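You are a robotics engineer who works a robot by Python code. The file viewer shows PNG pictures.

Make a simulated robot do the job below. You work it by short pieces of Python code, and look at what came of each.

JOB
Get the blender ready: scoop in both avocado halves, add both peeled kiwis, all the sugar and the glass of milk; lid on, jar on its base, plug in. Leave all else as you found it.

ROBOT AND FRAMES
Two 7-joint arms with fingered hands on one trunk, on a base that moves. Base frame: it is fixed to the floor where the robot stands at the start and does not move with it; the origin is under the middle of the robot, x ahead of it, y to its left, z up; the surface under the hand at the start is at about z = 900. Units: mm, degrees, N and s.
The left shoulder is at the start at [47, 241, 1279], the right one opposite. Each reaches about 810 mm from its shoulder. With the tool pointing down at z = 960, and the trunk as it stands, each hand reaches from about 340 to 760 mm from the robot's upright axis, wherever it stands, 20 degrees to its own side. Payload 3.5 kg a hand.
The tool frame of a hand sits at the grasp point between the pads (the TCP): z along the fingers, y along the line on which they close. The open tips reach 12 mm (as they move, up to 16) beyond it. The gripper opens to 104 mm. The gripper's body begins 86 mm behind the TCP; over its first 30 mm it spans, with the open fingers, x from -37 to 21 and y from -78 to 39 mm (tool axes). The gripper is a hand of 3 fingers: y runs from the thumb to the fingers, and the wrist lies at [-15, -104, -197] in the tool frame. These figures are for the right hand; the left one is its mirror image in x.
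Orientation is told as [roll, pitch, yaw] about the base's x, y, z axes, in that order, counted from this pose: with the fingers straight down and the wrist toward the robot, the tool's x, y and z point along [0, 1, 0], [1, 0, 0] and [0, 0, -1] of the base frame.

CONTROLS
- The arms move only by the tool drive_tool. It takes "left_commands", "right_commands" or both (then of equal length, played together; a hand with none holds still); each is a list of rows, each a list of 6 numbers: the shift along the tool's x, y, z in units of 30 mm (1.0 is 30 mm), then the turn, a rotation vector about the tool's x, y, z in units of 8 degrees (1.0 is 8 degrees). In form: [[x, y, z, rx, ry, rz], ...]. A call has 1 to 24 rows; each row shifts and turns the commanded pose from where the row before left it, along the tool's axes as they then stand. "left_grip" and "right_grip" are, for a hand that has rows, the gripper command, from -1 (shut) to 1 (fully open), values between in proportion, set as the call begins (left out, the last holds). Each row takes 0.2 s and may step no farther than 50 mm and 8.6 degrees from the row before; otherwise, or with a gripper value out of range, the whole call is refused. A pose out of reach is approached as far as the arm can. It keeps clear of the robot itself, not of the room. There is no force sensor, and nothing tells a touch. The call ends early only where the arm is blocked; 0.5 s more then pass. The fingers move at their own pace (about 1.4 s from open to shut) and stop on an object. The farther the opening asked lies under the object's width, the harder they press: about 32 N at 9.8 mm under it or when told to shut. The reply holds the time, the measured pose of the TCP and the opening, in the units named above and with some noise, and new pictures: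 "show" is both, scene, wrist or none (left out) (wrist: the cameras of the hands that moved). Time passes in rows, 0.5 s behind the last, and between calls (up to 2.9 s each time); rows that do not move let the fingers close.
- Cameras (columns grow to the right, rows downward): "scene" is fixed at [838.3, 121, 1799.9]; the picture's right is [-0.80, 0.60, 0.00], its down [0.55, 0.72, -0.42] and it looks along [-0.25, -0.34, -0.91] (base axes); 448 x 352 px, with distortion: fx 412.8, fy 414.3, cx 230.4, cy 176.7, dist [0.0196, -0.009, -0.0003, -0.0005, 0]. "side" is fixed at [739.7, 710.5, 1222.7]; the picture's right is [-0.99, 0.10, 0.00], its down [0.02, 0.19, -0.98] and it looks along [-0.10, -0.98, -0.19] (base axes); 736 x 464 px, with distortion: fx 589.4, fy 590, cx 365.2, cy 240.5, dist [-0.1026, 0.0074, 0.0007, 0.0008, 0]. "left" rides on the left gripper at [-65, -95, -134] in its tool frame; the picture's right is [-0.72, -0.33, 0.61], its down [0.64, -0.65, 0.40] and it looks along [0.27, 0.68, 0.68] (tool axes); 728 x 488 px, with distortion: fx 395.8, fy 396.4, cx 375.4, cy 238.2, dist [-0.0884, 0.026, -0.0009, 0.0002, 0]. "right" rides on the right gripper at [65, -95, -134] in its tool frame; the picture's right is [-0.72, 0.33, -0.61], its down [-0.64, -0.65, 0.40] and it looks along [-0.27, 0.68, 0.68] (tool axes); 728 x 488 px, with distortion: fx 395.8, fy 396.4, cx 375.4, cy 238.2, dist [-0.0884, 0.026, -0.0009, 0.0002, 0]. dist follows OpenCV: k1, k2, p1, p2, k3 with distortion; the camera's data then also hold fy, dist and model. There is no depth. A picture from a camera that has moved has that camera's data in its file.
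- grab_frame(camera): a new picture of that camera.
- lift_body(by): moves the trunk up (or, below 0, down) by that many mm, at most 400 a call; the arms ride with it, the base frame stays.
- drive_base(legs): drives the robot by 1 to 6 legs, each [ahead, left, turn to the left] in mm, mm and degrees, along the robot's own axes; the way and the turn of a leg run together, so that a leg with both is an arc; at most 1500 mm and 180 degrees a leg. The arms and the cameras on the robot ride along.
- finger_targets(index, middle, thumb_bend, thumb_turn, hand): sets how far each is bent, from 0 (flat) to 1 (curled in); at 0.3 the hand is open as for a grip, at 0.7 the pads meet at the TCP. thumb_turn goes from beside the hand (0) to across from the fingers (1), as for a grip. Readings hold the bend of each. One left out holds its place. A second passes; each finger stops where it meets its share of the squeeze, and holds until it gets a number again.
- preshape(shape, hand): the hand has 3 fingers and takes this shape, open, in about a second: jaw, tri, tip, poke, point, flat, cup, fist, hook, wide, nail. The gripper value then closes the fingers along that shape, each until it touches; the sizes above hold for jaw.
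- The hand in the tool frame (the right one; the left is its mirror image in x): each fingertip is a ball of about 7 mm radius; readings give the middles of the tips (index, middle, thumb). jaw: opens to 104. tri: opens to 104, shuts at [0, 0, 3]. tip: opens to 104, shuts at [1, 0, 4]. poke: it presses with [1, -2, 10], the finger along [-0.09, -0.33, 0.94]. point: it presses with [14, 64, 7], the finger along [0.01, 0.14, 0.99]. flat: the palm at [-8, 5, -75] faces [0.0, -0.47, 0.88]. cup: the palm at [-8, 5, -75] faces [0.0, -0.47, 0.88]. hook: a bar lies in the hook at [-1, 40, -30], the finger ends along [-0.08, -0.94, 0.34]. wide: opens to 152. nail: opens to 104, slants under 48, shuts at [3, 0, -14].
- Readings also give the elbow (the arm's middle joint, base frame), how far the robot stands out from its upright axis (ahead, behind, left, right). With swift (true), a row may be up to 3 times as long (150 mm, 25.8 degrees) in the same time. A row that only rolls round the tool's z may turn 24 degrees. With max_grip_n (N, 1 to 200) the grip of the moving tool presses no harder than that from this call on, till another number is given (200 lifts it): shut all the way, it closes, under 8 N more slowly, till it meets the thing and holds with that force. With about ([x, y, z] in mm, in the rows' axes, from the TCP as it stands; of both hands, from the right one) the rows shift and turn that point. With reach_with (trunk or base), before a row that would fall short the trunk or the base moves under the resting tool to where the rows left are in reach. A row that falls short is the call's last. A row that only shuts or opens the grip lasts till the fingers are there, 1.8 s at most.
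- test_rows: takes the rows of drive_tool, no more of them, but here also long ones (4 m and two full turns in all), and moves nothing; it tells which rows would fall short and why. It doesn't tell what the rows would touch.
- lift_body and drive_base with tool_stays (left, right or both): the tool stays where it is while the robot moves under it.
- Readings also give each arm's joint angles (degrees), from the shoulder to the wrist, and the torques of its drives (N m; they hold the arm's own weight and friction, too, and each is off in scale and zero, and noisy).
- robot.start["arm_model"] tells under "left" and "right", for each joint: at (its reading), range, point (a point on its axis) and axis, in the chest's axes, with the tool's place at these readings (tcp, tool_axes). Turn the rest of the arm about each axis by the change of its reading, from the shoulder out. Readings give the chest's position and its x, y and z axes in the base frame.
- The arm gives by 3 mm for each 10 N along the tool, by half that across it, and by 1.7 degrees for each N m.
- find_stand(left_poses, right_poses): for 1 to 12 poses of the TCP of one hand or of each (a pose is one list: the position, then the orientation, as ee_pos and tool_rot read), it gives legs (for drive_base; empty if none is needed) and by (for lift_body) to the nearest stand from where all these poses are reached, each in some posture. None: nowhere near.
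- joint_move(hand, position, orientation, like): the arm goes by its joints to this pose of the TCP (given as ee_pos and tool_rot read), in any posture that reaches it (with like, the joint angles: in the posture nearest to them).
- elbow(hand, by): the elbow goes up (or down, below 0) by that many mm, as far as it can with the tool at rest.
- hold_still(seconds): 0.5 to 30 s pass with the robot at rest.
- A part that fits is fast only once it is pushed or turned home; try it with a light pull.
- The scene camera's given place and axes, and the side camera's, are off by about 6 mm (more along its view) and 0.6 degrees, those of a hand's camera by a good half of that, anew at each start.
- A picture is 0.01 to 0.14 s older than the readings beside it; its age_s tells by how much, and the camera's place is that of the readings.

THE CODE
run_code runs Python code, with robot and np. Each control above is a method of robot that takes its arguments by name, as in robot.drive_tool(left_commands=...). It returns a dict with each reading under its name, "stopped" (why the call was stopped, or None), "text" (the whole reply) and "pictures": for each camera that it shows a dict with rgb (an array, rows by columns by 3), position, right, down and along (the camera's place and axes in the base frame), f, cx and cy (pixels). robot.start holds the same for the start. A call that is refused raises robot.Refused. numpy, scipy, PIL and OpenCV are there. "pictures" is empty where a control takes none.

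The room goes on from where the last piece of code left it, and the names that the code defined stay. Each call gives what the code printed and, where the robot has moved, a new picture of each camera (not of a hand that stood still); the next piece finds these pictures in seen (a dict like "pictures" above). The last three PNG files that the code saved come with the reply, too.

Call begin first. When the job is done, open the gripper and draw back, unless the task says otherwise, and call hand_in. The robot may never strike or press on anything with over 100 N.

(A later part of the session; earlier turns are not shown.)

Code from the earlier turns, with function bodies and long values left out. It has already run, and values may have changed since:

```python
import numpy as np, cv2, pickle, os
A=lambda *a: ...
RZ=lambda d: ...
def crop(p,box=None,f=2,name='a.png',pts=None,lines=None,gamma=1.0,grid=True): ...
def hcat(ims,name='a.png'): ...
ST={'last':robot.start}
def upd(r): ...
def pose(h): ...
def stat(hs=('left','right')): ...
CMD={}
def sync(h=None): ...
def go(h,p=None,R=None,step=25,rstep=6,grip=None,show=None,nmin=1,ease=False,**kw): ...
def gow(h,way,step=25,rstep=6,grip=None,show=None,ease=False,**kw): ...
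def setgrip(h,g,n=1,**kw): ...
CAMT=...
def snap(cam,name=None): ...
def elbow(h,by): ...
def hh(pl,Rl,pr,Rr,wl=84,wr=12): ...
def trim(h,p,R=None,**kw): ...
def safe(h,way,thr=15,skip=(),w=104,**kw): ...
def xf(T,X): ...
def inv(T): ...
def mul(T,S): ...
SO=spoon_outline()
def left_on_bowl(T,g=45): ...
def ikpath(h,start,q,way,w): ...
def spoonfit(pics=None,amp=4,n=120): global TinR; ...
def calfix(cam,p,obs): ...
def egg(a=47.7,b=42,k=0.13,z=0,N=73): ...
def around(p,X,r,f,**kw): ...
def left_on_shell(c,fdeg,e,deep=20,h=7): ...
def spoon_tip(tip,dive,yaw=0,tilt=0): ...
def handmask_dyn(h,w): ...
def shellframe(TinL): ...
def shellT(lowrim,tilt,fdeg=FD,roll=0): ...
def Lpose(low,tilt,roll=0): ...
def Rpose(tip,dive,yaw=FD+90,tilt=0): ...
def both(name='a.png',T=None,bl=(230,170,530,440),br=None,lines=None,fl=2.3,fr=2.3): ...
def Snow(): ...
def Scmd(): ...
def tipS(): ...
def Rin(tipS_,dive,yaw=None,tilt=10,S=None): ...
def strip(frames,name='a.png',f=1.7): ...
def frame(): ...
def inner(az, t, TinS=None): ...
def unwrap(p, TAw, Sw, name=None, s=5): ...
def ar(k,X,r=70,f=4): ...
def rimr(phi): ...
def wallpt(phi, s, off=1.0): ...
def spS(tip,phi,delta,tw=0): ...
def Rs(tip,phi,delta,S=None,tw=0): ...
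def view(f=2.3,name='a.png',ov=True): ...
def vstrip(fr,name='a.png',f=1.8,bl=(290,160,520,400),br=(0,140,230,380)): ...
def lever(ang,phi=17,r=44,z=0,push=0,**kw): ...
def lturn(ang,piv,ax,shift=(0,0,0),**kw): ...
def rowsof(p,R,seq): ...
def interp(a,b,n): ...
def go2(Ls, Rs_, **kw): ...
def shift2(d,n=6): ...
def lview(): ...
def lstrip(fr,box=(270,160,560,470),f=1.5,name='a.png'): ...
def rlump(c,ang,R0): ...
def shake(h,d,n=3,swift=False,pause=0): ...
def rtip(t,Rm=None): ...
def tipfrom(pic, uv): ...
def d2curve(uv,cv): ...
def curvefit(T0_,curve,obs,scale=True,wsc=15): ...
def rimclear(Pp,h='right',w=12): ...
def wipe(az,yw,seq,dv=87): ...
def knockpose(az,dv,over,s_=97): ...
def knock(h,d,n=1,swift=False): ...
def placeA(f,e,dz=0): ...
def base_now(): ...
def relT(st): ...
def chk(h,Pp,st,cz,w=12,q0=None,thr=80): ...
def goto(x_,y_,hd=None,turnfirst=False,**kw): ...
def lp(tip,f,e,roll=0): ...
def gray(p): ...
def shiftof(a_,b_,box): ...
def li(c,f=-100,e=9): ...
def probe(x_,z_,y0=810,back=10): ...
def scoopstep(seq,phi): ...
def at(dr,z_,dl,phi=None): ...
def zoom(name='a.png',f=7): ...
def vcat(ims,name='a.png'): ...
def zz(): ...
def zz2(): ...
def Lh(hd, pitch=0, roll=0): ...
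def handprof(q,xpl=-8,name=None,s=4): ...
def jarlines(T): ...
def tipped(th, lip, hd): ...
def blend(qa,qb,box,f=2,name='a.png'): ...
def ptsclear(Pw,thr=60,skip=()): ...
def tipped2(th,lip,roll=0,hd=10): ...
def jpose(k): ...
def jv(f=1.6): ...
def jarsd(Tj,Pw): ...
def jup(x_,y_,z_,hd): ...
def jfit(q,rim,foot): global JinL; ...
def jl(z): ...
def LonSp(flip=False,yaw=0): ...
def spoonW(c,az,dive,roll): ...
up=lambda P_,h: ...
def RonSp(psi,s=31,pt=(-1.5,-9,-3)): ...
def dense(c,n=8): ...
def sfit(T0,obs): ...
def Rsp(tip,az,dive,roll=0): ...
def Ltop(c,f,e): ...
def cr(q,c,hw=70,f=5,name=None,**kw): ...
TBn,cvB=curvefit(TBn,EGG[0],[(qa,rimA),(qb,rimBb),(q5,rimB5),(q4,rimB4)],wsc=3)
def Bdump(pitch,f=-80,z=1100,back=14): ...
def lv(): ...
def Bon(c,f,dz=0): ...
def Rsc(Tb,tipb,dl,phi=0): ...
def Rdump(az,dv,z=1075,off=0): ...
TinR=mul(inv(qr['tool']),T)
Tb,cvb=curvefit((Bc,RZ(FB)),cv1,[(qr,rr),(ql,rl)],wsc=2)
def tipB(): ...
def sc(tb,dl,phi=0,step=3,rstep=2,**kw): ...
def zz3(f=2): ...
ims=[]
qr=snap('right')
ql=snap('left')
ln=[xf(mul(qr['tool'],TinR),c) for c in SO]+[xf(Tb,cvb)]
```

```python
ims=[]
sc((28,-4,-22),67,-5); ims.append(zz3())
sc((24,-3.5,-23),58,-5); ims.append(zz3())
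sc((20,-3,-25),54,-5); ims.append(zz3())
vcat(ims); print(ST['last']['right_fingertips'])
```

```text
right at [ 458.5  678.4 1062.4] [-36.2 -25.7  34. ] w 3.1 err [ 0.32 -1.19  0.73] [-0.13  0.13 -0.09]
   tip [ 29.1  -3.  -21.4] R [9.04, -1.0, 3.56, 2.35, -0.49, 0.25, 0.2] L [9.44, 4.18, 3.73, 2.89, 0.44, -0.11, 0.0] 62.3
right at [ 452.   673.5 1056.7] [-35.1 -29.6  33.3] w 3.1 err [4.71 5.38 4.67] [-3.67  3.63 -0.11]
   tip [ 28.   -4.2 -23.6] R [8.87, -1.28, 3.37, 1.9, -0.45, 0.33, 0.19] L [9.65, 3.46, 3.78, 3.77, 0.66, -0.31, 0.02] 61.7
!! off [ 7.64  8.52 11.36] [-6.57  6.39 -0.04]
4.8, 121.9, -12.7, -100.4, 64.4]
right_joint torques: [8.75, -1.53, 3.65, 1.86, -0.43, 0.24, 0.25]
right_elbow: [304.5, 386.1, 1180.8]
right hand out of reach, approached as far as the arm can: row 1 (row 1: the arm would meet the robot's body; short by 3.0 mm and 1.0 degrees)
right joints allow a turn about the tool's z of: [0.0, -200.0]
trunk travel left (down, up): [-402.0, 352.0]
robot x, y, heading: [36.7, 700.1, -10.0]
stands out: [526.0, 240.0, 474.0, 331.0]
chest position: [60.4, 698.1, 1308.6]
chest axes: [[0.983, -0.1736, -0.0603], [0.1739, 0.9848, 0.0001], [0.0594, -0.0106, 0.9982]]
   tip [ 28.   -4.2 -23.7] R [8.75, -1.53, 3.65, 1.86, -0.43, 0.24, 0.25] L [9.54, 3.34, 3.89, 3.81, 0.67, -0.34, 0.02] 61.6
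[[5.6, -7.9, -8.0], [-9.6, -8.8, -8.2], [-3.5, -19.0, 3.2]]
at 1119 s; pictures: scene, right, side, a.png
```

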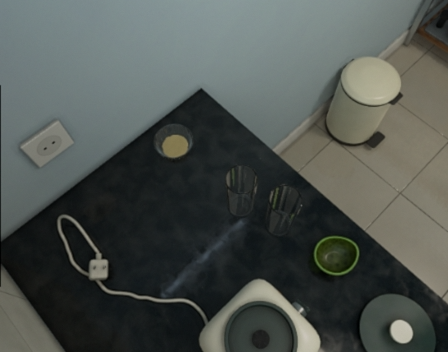

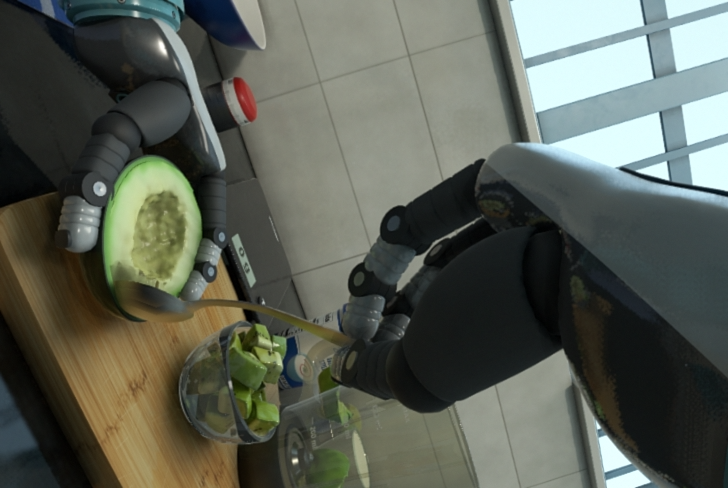

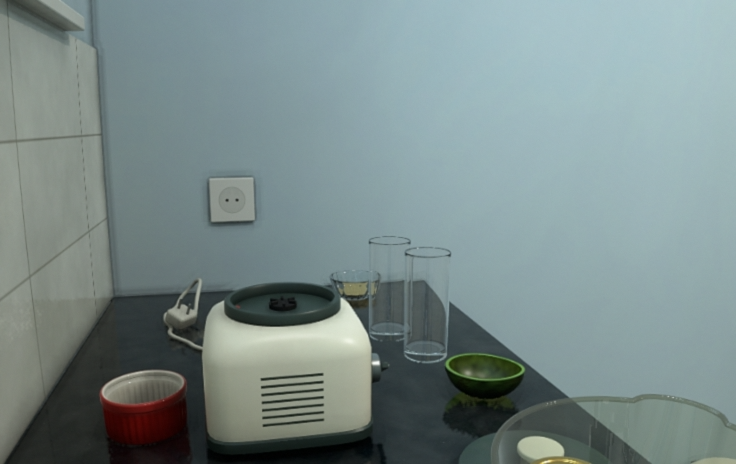

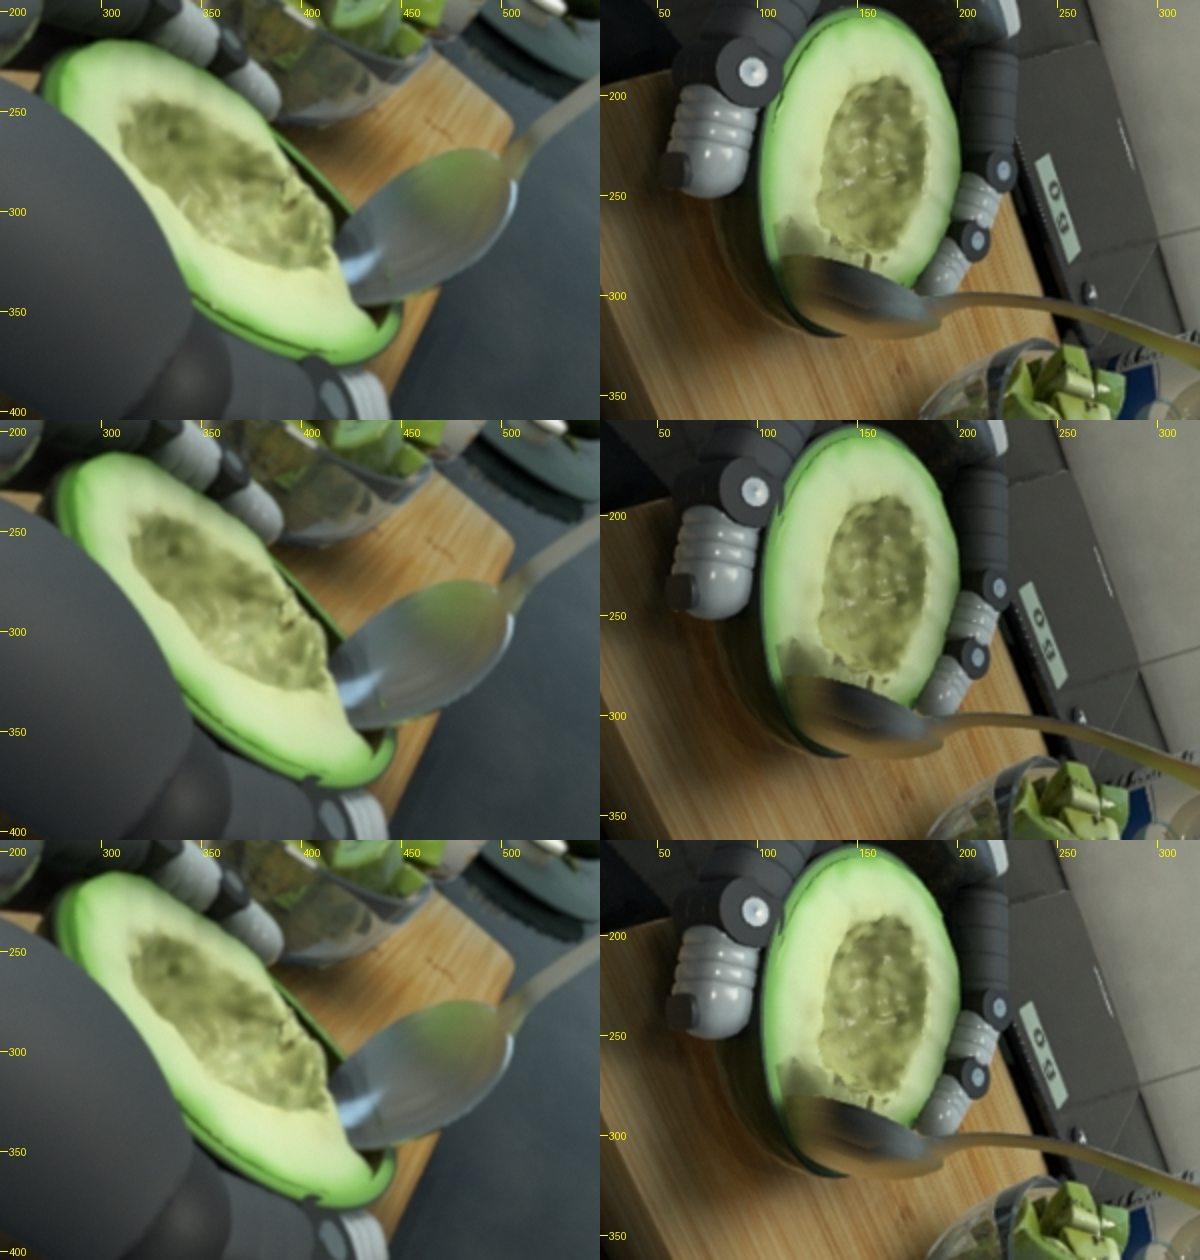

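```python
sync('right'); p,R=CMD['right']; a=R@TinR[1][:,0]
go('right',p-a*12+A(0,0,3),R,step=4); go('right',p-a*35+A(0,0,25),R,step=10)
elbow('right',-90); sync('right'); stat('right')
i1=zz3()
p,R=CMD['left']; go('left',p+A(0,0,3),R,step=3)
for w in (72,80,90,104): setgrip('left',w/52-1,1)
i2=zz3(); vcat([i1,i2])
```

```text
right at [ 452.   673.5 1056.6] [-35.1 -29.6  33.3] w 3.1 err [  3.69   4.15 -13.64] [0. 0. 0.]
!! off [ 10.76  12.12 -56.12] [0. 0. 0.]
4.8, 121.9, -12.8, -100.3, 64.4]
right_joint torques: [9.46, -1.59, 3.53, 1.74, -0.47, 0.25, 0.12]
right_elbow: [304.5, 386.1, 1180.8]
right hand out of reach, approached as far as the arm can: row 1 (row 1: the arm would meet the robot's body; short by 9.0 mm and 0.0 degrees)
right joints allow a turn about the tool's z of: [0.0, -200.0]
trunk travel left (down, up): [-402.0, 352.0]
robot x, y, heading: [36.6, 700.1, -10.0]
stands out: [526.0, 240.0, 474.0, 331.0]
chest position: [60.5, 698.1, 1308.6]
chest axes: [[0.983, -0.1736, -0.0603], [0.1739, 0.9848, 0.0001], [0.0594, -0.0106, 0.9982]]
right [452.3, 673.9, 1056.6] [-35.0, -29.5, 33.2] w 3.1 q [48.0, 11.5, -86.6, 121.8, -26.5, -92.3, 42.3] elb [239.6, 387.8, 1097.7]
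t 1120.5 base [36.7, 700.1, -10.0] chest [59.8, 698.1, 1307.8]
left at [498.  727.6 942.3] [-72.3  -0.2 -31.8] w 59.2 err [-0.14  0.59 -0.81] [ 0.4  -0.27  0.29]
left at [497.6 727.  943.7] [-72.5  -0.3 -31.9] w 71.0 err [-0.54 -0.01  0.59] [ 0.18 -0.25  0.19]
left at [497.7 727.1 943.6] [-72.5  -0.2 -31.9] w 78.7 err [-0.44  0.09  0.49] [ 0.23 -0.16  0.19]
left at [497.7 727.2 943.6] [-72.5  -0.2 -31.9] w 88.4 err [-0.44  0.19  0.49] [ 0.23 -0.16  0.19]
left at [497.6 727.5 943.7] [-72.4  -0.2 -31.8] w 99.8 err [-0.54  0.49  0.59] [ 0.31 -0.22  0.29]
at 1125 s; pictures: scene, left, side, a.png
```

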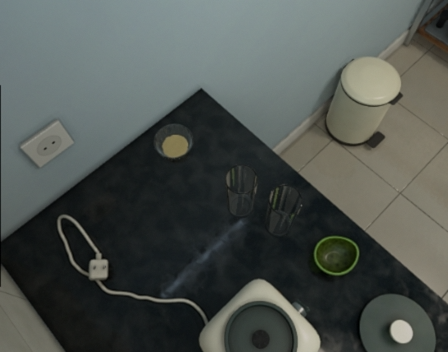

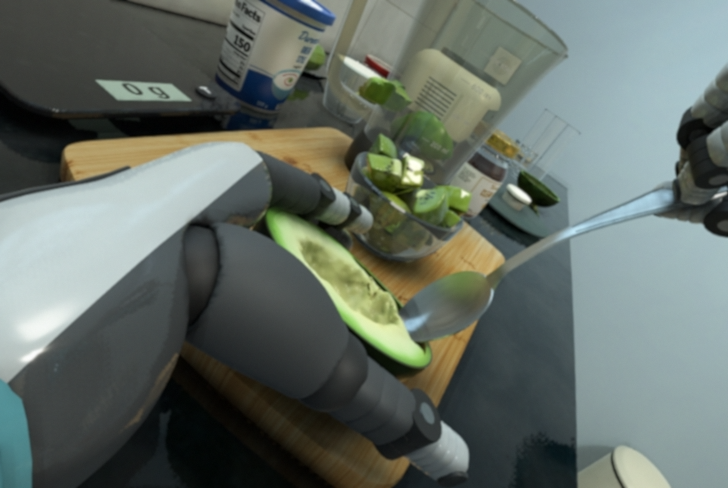

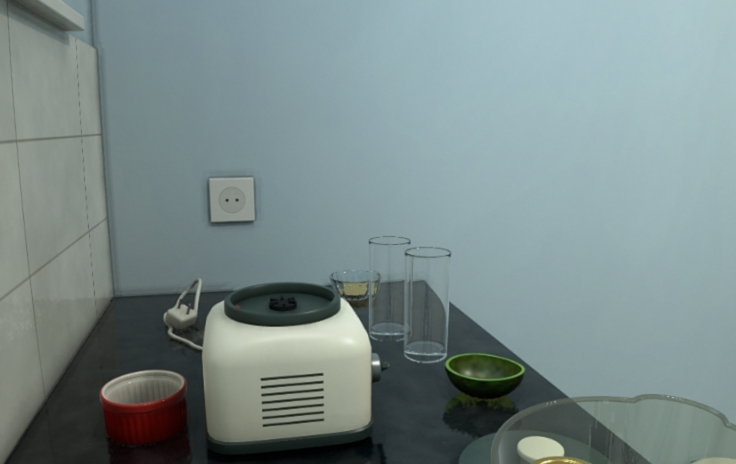

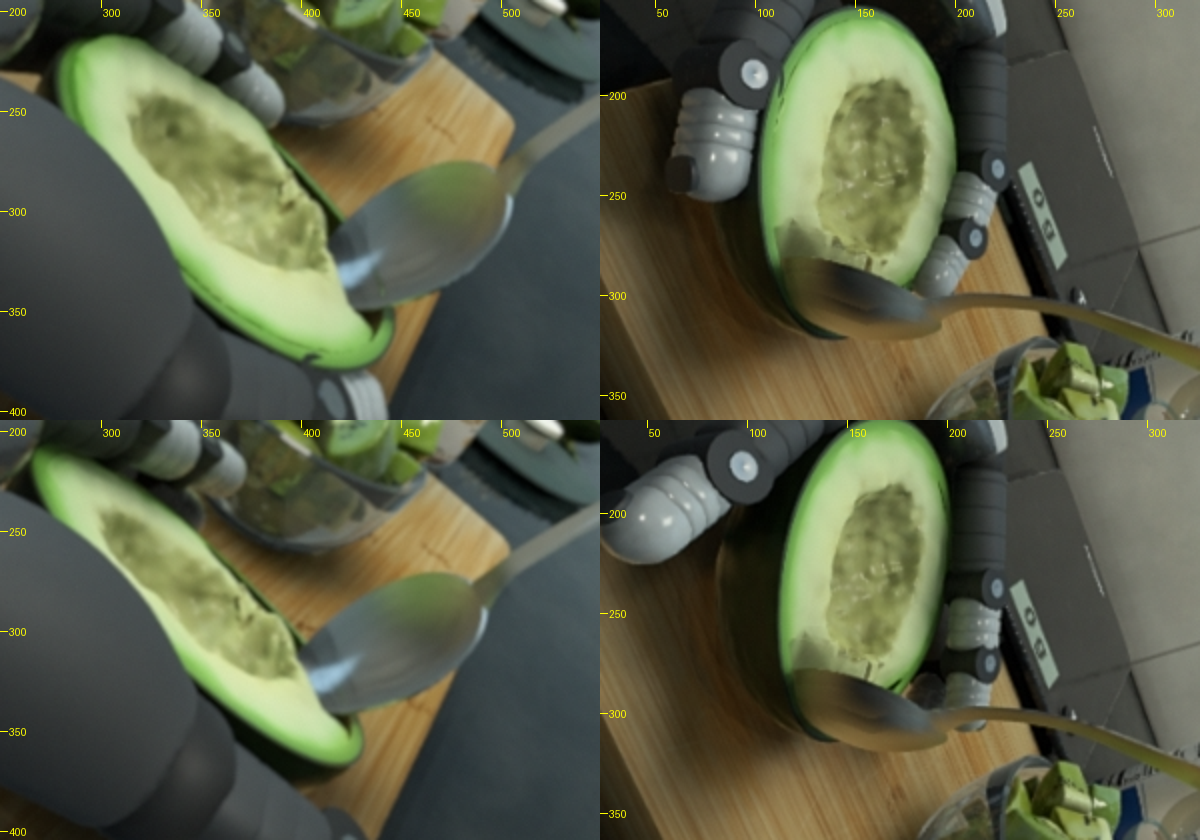

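```python
sync('right'); p,R=CMD['right']; a=R@TinR[1][:,0]
def trow(h,way):
    rows=rowsof(*CMD[h],way); r=robot.test_rows(**{h+'_commands':rows}); return r['text']
for d in (-a*20,A(0,0,25),A(10,0,20),A(-20,0,0),A(0,-20,0)):
    print(d.round(),trow('right',[(p+d,R)])[:400].replace('\n',' | '))
c,M=CAMT['right']; print('cam',p+R@c,'wrist',p+R@A(-15,-104,-197),'left cam',xf(pose('left'),CAMT['left'][0]),'left wrist',xf(pose('left'),A(15,-104,-197)),ST['last']['left_elbow'])
```

```text
[-6. -7. 18.] right hand would fall short: row 1 (row 1: the arm would meet the robot's body; short by 20.0 mm and 0.0 degrees; the last pose is in reach with the trunk moved by 50.0 mm; with reach_with the robot looks for a place from which the rows are in reach) | right fingertips at the last pose, as now bent (base frame): [[434.0, 669.0, 1073.0], [437.0, 656.0, 1080.0], [436.0, 653.0, 1065.0]]
[ 0.  0. 25.] right hand would fall short: row 1 (row 1: the arm would meet the robot's body; short by 25.0 mm and 0.0 degrees; the last pose is in reach with the trunk moved by 50.0 mm; with reach_with the robot looks for a place from which the rows are in reach) | right fingertips at the last pose, as now bent (base frame): [[441.0, 676.0, 1081.0], [443.0, 663.0, 1088.0], [442.0, 660.0, 1072.0]]
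[10.  0. 20.] every row is in reach | right fingertips at the last pose, as now bent (base frame): [[450.0, 676.0, 1076.0], [453.0, 663.0, 1083.0], [452.0, 660.0, 1067.0]]
[-20.   0.   0.] right hand would fall short: row 1 (row 1: the arm would meet the robot's body; short by 20.0 mm and 0.0 degrees; the last pose is in reach with the trunk moved by 100.0 mm; with reach_with the robot looks for a place from which the rows are in reach) | right fingertips at the last pose, as now bent (base frame): [[421.0, 676.0, 1056.0], [423.0, 663.0, 1063.0], [422.0, 660.0, 1047.0]]
[  0. -20.   0.] every row is in reach | right fingertips at the last pose, as now bent (base frame): [[441.0, 656.0, 1056.0], [443.0, 643.0, 1063.0], [442.0, 640.0, 1047.0]]
cam [ 282.58  718.24 1072.61] wrist [ 251.59  663.32 1153.06] left cam [[ 473.51  869.6  1045.84]] left wrist [[510.42 945.83 988.61]] [277.3, 1065.4, 1084.0]
at 1125 s; pictures: scene, side
```

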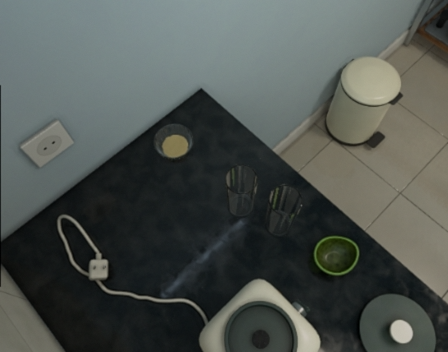

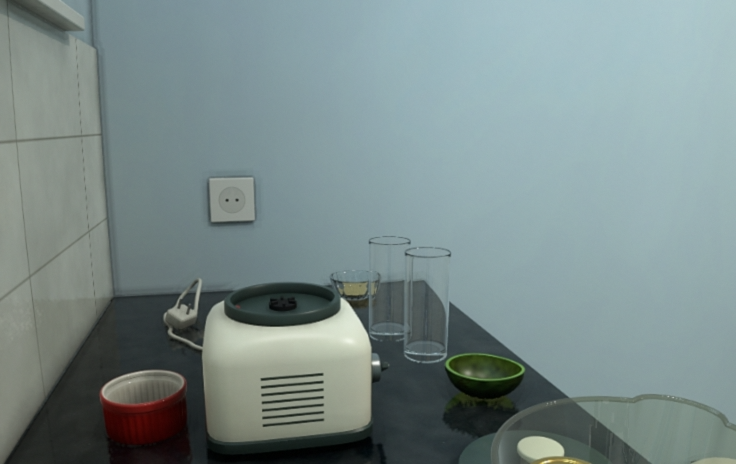

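```python
r=robot.drive_base(legs=[[-60,0,0]],tool_stays='both'); upd(r); print(r['stopped']); sync('left'); sync('right'); stat()
p,R=CMD['right']; a=R@TinR[1][:,0]
print(trow('right',[(p-a*12+A(0,0,3),R),(p-a*30+A(0,0,25),R)])[:200])
go('right',p-a*12+A(0,0,3),R,step=3); go('right',p-a*30+A(0,0,25),R,step=8)
upd(robot.hold_still(seconds=1.5))
zz3(2.4).save('a.png')
```

```text
None
left [500.3, 726.9, 945.8] [-72.5, -0.3, -31.9] w 103.8 q [40.3, 25.8, -43.2, 49.6, 129.1, -59.6, -24.4] elb [265.4, 1020.6, 1096.4]
right [454.9, 673.2, 1057.2] [-35.1, -29.5, 33.2] w 3.3 q [51.1, 12.5, -81.4, 112.9, -21.2, -82.1, 42.6] elb [195.4, 388.8, 1108.0]
t 1126.6 base [-19.3, 713.0, -9.9] chest [3.6, 707.3, 1308.4]
every row is in reach
right fingertips at the last pose, as now bent (base frame): [[434.0, 665.0, 1107.0], [437.0, 652.0, 1114.0], [435.0, 650.0, 1098.0]]
right at [ 453.1  668.2 1070.6] [-35.2 -29.5  33.3] w 2.9 err [ 1.88 -0.86 -0.25] [-0.07 -0.05  0.05]
right at [ 445.9  662.2 1107. ] [-35.  -29.5  33.3] w 2.9 err [ 0.2  -0.66 -1.82] [0.07 0.05 0.15]
at 1131 s; pictures: scene, right, side, a.png
```

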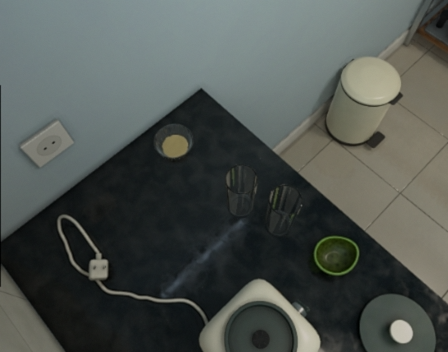

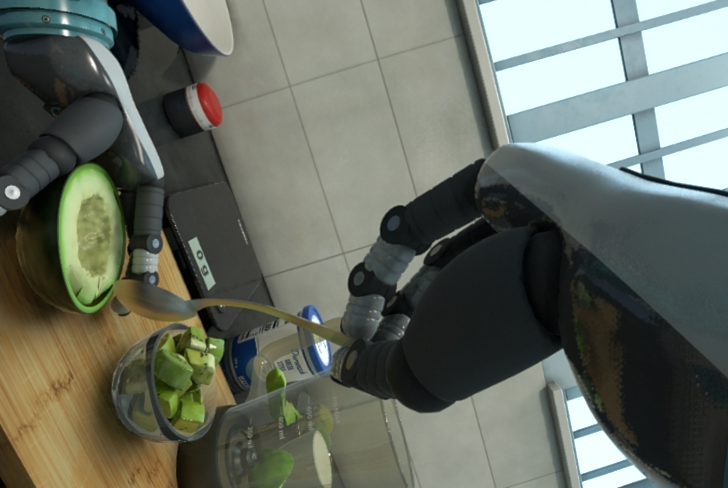

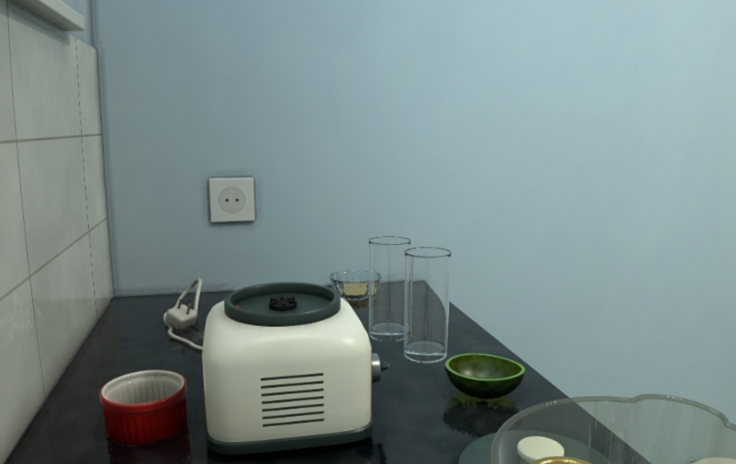

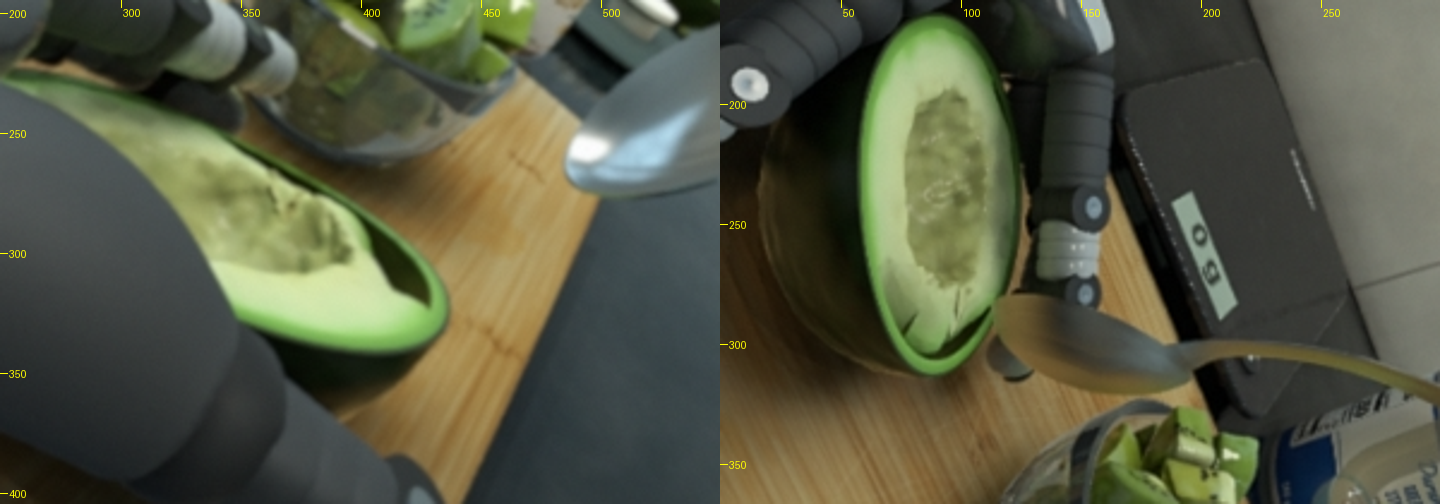

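```python
p,R=CMD['left']; go('left',p+R[:,1]*5+A(0,0,18),R,step=4); go('left',p+R[:,1]*5+A(0,0,30)-R[:,2]*55,R,step=10)
upd(robot.hold_still(seconds=2))
qr=snap('right'); ql=snap('left'); ln=[xf(Tb,cvb)]
hcat([crop(ql,(280,220,580,460),2.4,None,lines=ln),crop(qr,(0,110,300,350),2.4,None,lines=ln)],'a.png')
```

```text
left at [504.3 724.2 963.5] [-72.4  -0.2 -31.9] w 100.7 err [-0.24 -0.06 -0.33] [0.14 0.03 0.  ]
left at [532.8 767.7 990.9] [-72.5  -0.2 -31.8] w 100.7 err [ 0.61 -1.14 -1.46] [0.05 0.08 0.1 ]
at 1136 s; pictures: scene, left, side, a.png
```

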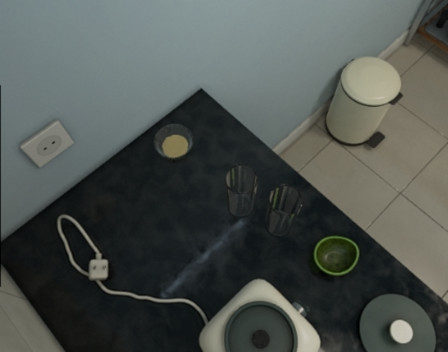

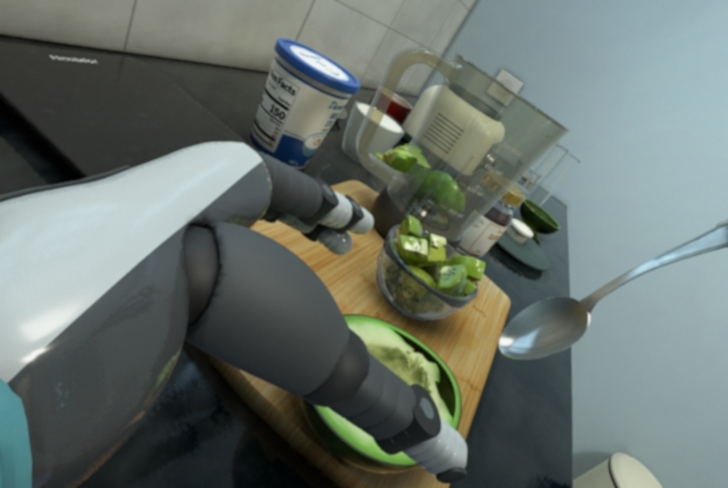

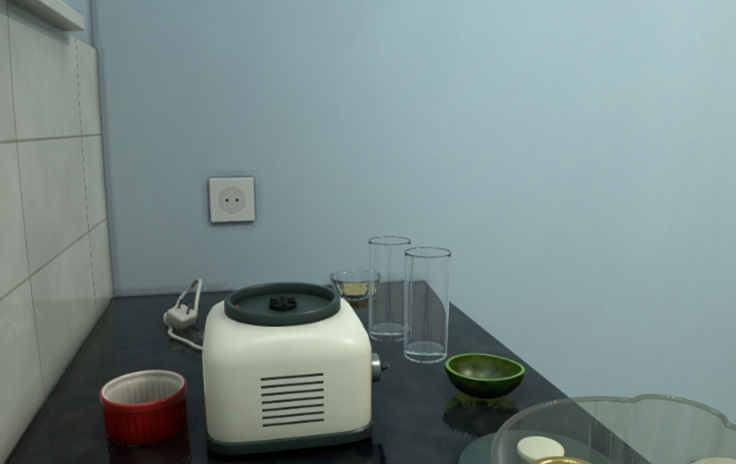

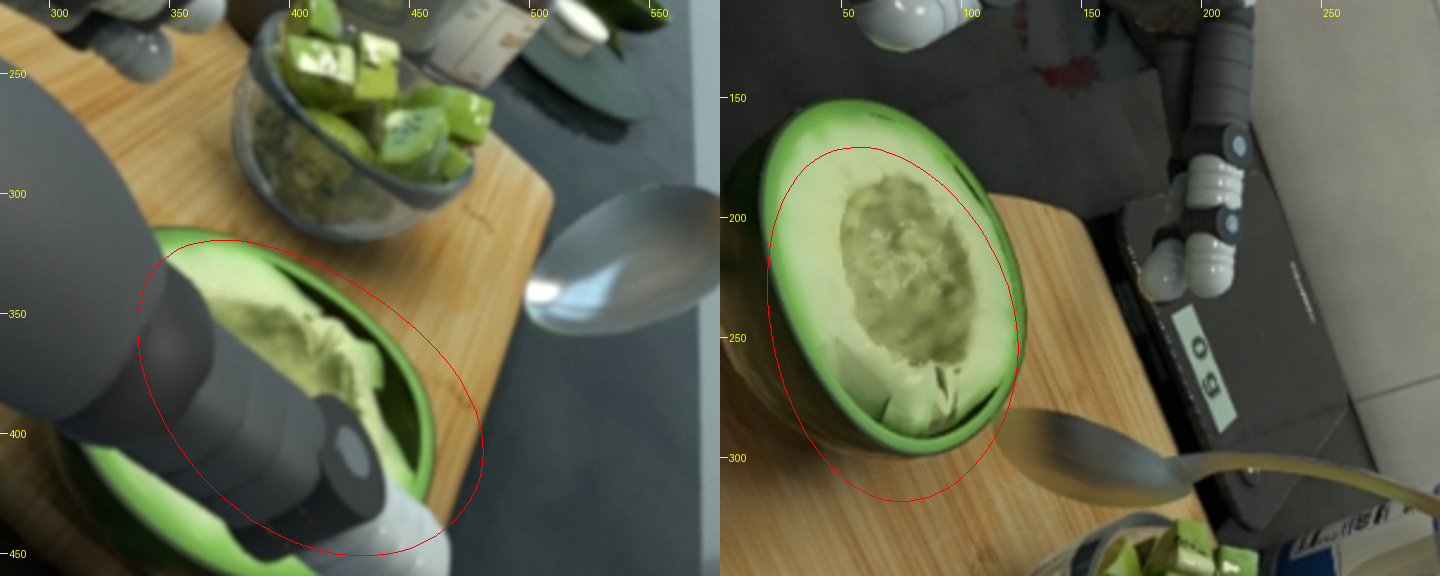

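```python
pre=left_on_shell(A(506,752,952),-72,26,deep=12,h=9); pre=(pre[0]-pre[1][:,2]*85,pre[1])
go('left',CMD['left'][0]+A(0,20,5),CMD['left'][1],step=12); safe('left',[pre],thr=10,w=104,step=15,rstep=4)
ql=snap('left'); qr=snap('right')
rr=[(15,190),(22,165),(38,153),(58,150.5),(82,160),(103,180),(119,208),(127,240),(123,268),(108,289),(85,298),(65,294),(42,268),(23,228)]
Tb,cvb=curvefit((A(506,752,952),RZ(-112)),cvB,[(qr,rr)],wsc=30); print(Tb)
ln=[xf(Tb,cvb)]
hcat([crop(ql,(320,240,620,480),2.4,None,lines=ln),crop(qr,(0,110,300,350),2.4,None,lines=ln)],'a.png')
```

```text
left at [531.7 787.7 996.4] [-72.5  -0.2 -31.8] w 100.7 err [-0.49 -1.14 -0.96] [0.05 0.08 0.1 ]
left at [487.  812.8 978.2] [-64.1   0.3  18.2] w 100.7 err [ 0.9  -0.45 -2.06] [-0.19  0.25  0.2 ]
rms 0.74 scale [1. 1.]
(array([514.75, 750.23, 950.31]), array([[-0.43,  0.9 , -0.02],
       [-0.9 , -0.43,  0.01],
       [-0.  ,  0.02,  1.  ]]))
at 1140 s; pictures: scene, left, side, a.png
```

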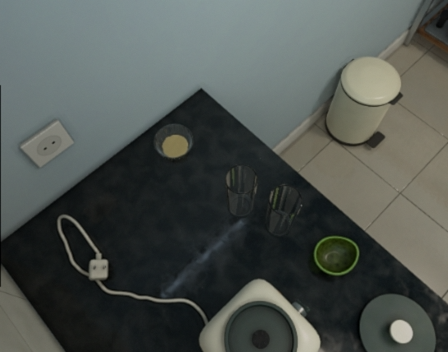

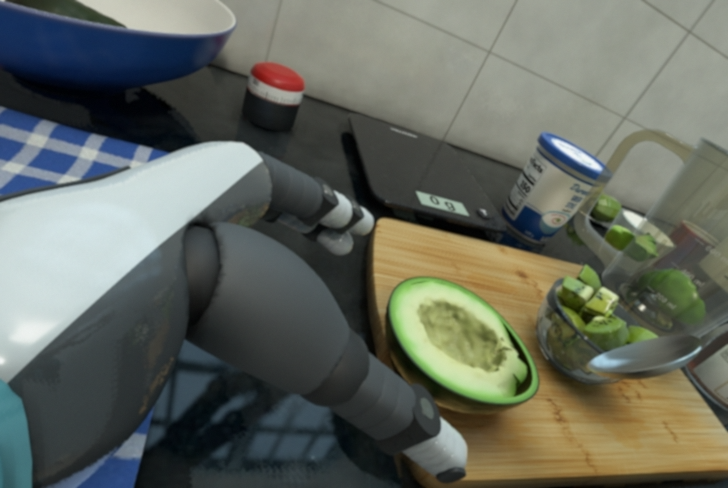

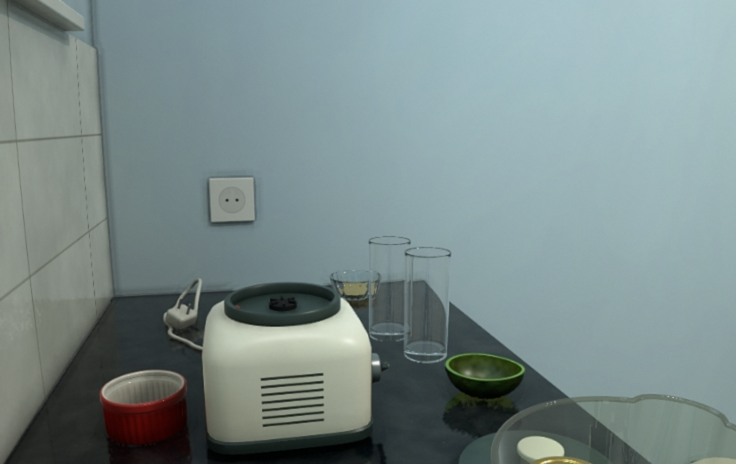

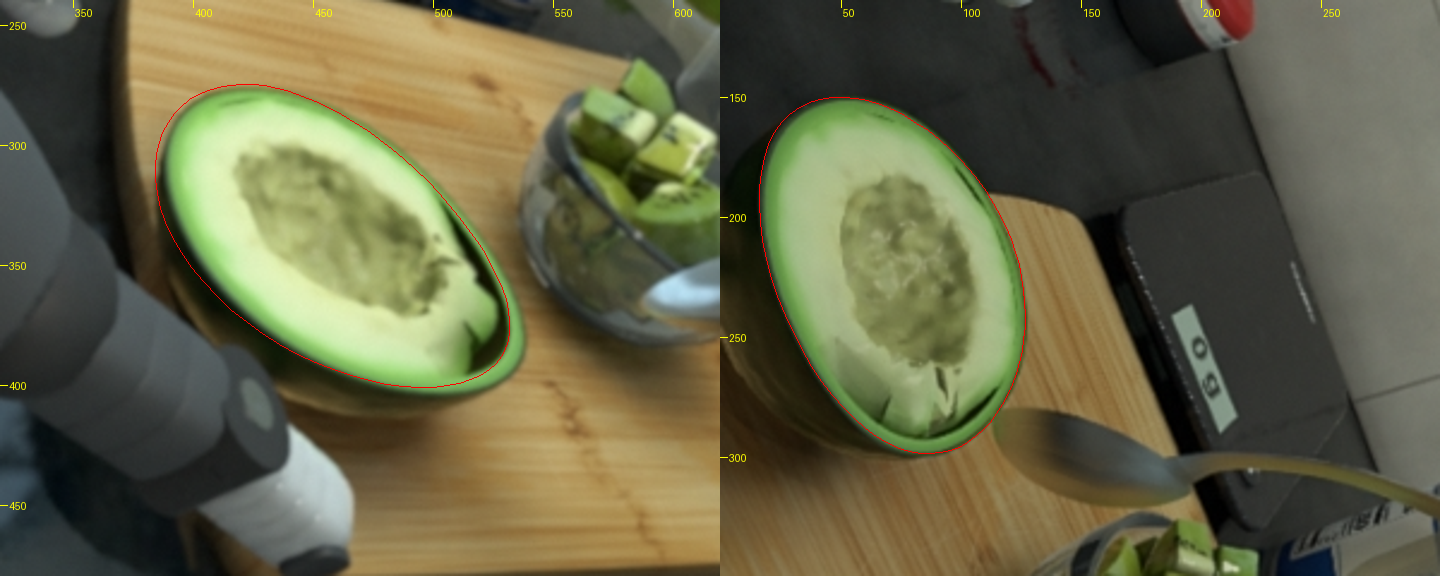

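```python
rl=[(387,315),(393,293),(405,280),(425,275),(452,283),(480,301),(505,325),(525,352),(537,378),(533,393),(515,402),(488,403),(455,393),(425,373),(402,347)]
Tb,cvb=curvefit(Tb,cvB,[(qr,rr),(ql,rl)],wsc=8); print(Tb,cvb.max(0)); pd=np.degrees(np.arctan2(Tb[1][1,0],Tb[1][0,0])); print(pd)
go('right',CMD['right'][0]+A(0,-10,25),CMD['right'][1])
G=left_on_shell(Tb[0],pd+45,27,deep=12,h=8.5)
go('left',G[0]-G[1][:,2]*60,G[1],step=12,rstep=3); trim('left',G[0]-G[1][:,2]*60); G=(CMD['left'][0]+G[1][:,2]*60,G[1])
go('left',*G,step=8); i1=zz3()
setgrip('left',-1,4,max_grip_n=11); r=ST['last']; print(r['left_gripper_width'],r['left_fingertips']); i2=zz3()
vcat([i1,i2])
```

```text
rms 0.91 scale [0.99 1.02]
(array([512.14, 749.51, 952.2 ]), array([[-0.47,  0.88,  0.01],
       [-0.88, -0.47, -0.02],
       [-0.01, -0.02,  1.  ]])) [47.2 42.6  0. ]
-118.18383561743357
right at [ 445.   650.8 1131.7] [-35.  -29.5  33.3] w 2.9 err [-0.7  -2.06 -2.12] [0.07 0.05 0.15]
left at [500.6 787.3 970. ] [-63.1   0.2  16.7] w 100.7 err [ 0.45 -1.9  -0.94] [-0.15  0.16 -0.12]
left at [500.  790.8 970.6] [-63.1   0.2  16.7] w 100.7 err [ 0.3  -0.29 -1.28] [-0.15  0.16 -0.12]
left at [515.9 738.6 943.1] [-63.1   0.1  16.7] w 100.7 err [ 0.73 -1.32 -1.54] [-0.12  0.07 -0.12]
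left at [515.9 739.  943.1] [-63.1   0.1  16.8] w 89.0 err [ 0.73 -0.92 -1.54] [-0.12  0.07 -0.02]
89.0 [[-8.9, 54.9, 3.5], [8.7, 42.5, 4.5], [-0.2, -58.3, 2.3]]
at 1145 s; pictures: scene, right, left, side, a.png
```

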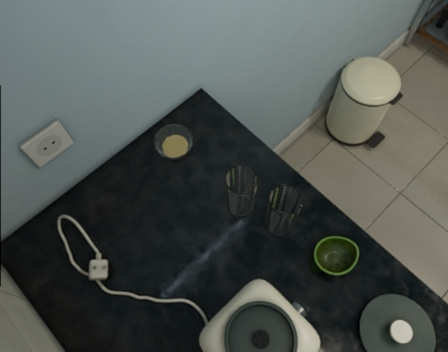

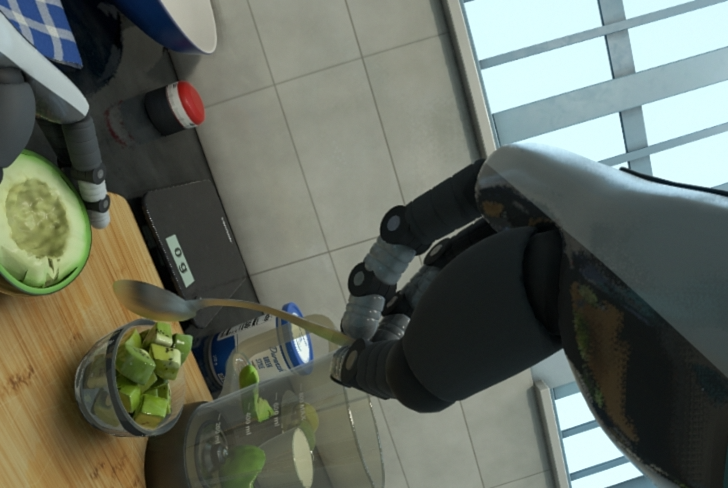

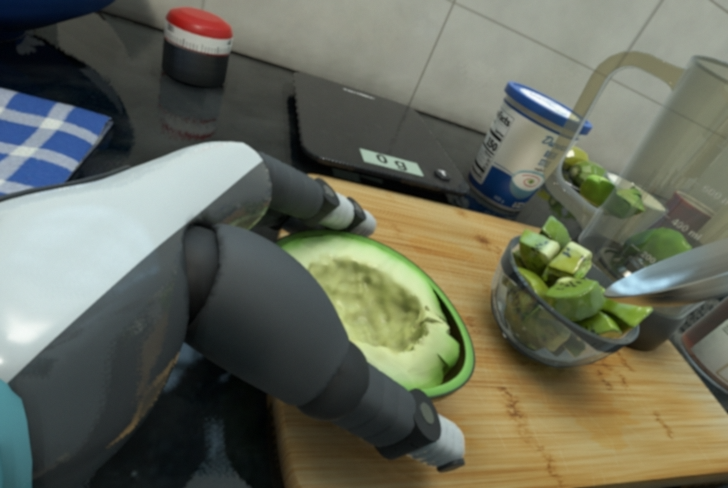

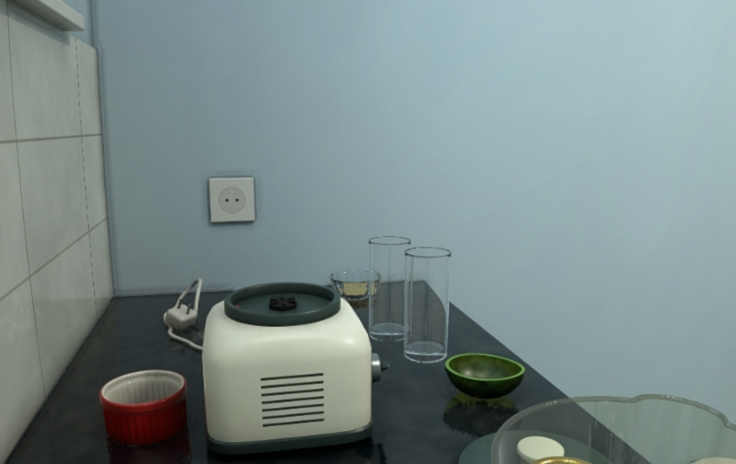

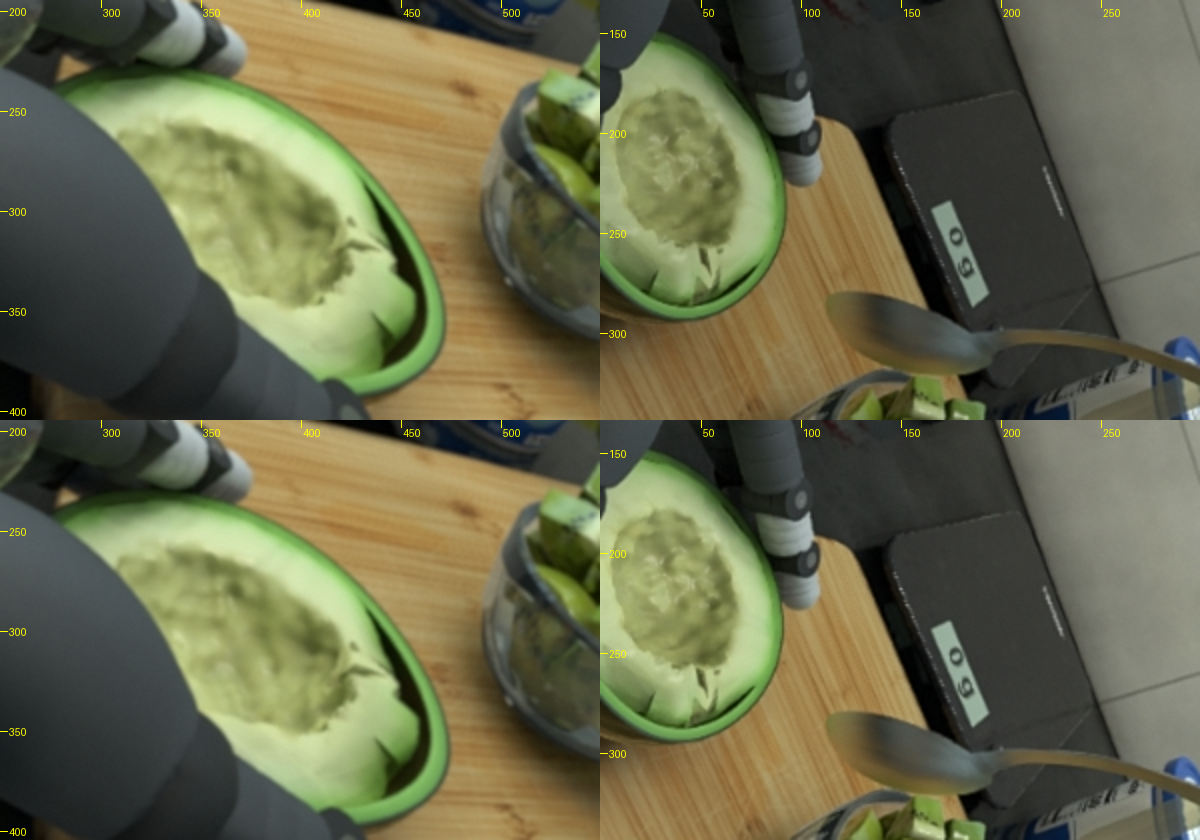

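```python
BinL=mul(inv(pose('left')),Tb); Tb=(A(510,738,952),RZ(-8)@Tb[1]); pl=mul(Tb,inv(BinL))
gow('left',[up(CMD['left'],3),up(pl,3),up(pl,-1.5)],step=4,rstep=2); r=ST['last']; print(r['left_joint torques'],r['left_gripper_width'])
Tb=mul(pose('left'),BinL); st=base_now()
way=[Rsc(Tb,(41,0,25),98)]; print(trow('right',interp(CMD['right'],way[0],10))[:150]); print(hh(*pose('left'),*way[0]))
safe('right',way,thr=15,w=10,step=12,rstep=4)
qr=snap('right'); ql=snap('left'); ln=[xf(mul(qr['tool'],TinR),c) for c in SO]+[xf(Tb,cvb)]
hcat([crop(ql,(260,150,600,420),2.2,None,lines=ln),crop(qr,(0,110,340,380),2.2,None,lines=ln)],'a.png'); stat('right')
```

```text
left at [513.2 725.8 943.2] [-63.1  -0.1   8.9] w 87.6 err [ 0.94 -1.27  1.8 ] [ 0.03 -0.2   0.1 ]
[7.52, 2.86, 3.47, 1.18, -0.18, -0.03, -0.15] 87.6
every row is in reach
right fingertips at the last pose, as now bent (base frame): [[499.0, 722.0, 1114.0], [506.0, 714.0, 1124.0], [501.0, 704.0, 111
(81, 'hand12', 'hand12')
right at [ 509.7  720.1 1111.7] [-42.6   4.6  43.1] w 3.1 err [-1.14 -0.94 -0.19] [-0.11 -0.07 -0.1 ]
right [509.7, 720.1, 1111.7] [-42.6, 4.6, 43.1] w 3.1 q [76.2, -8.0, -77.5, 83.0, 21.5, -88.7, 12.4] elb [274.4, 483.5, 1227.0]
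t 1149.2 base [-19.4, 713.1, -9.9] chest [2.7, 707.4, 1307.4]
at 1149 s; pictures: scene, right, left, side, a.png
```

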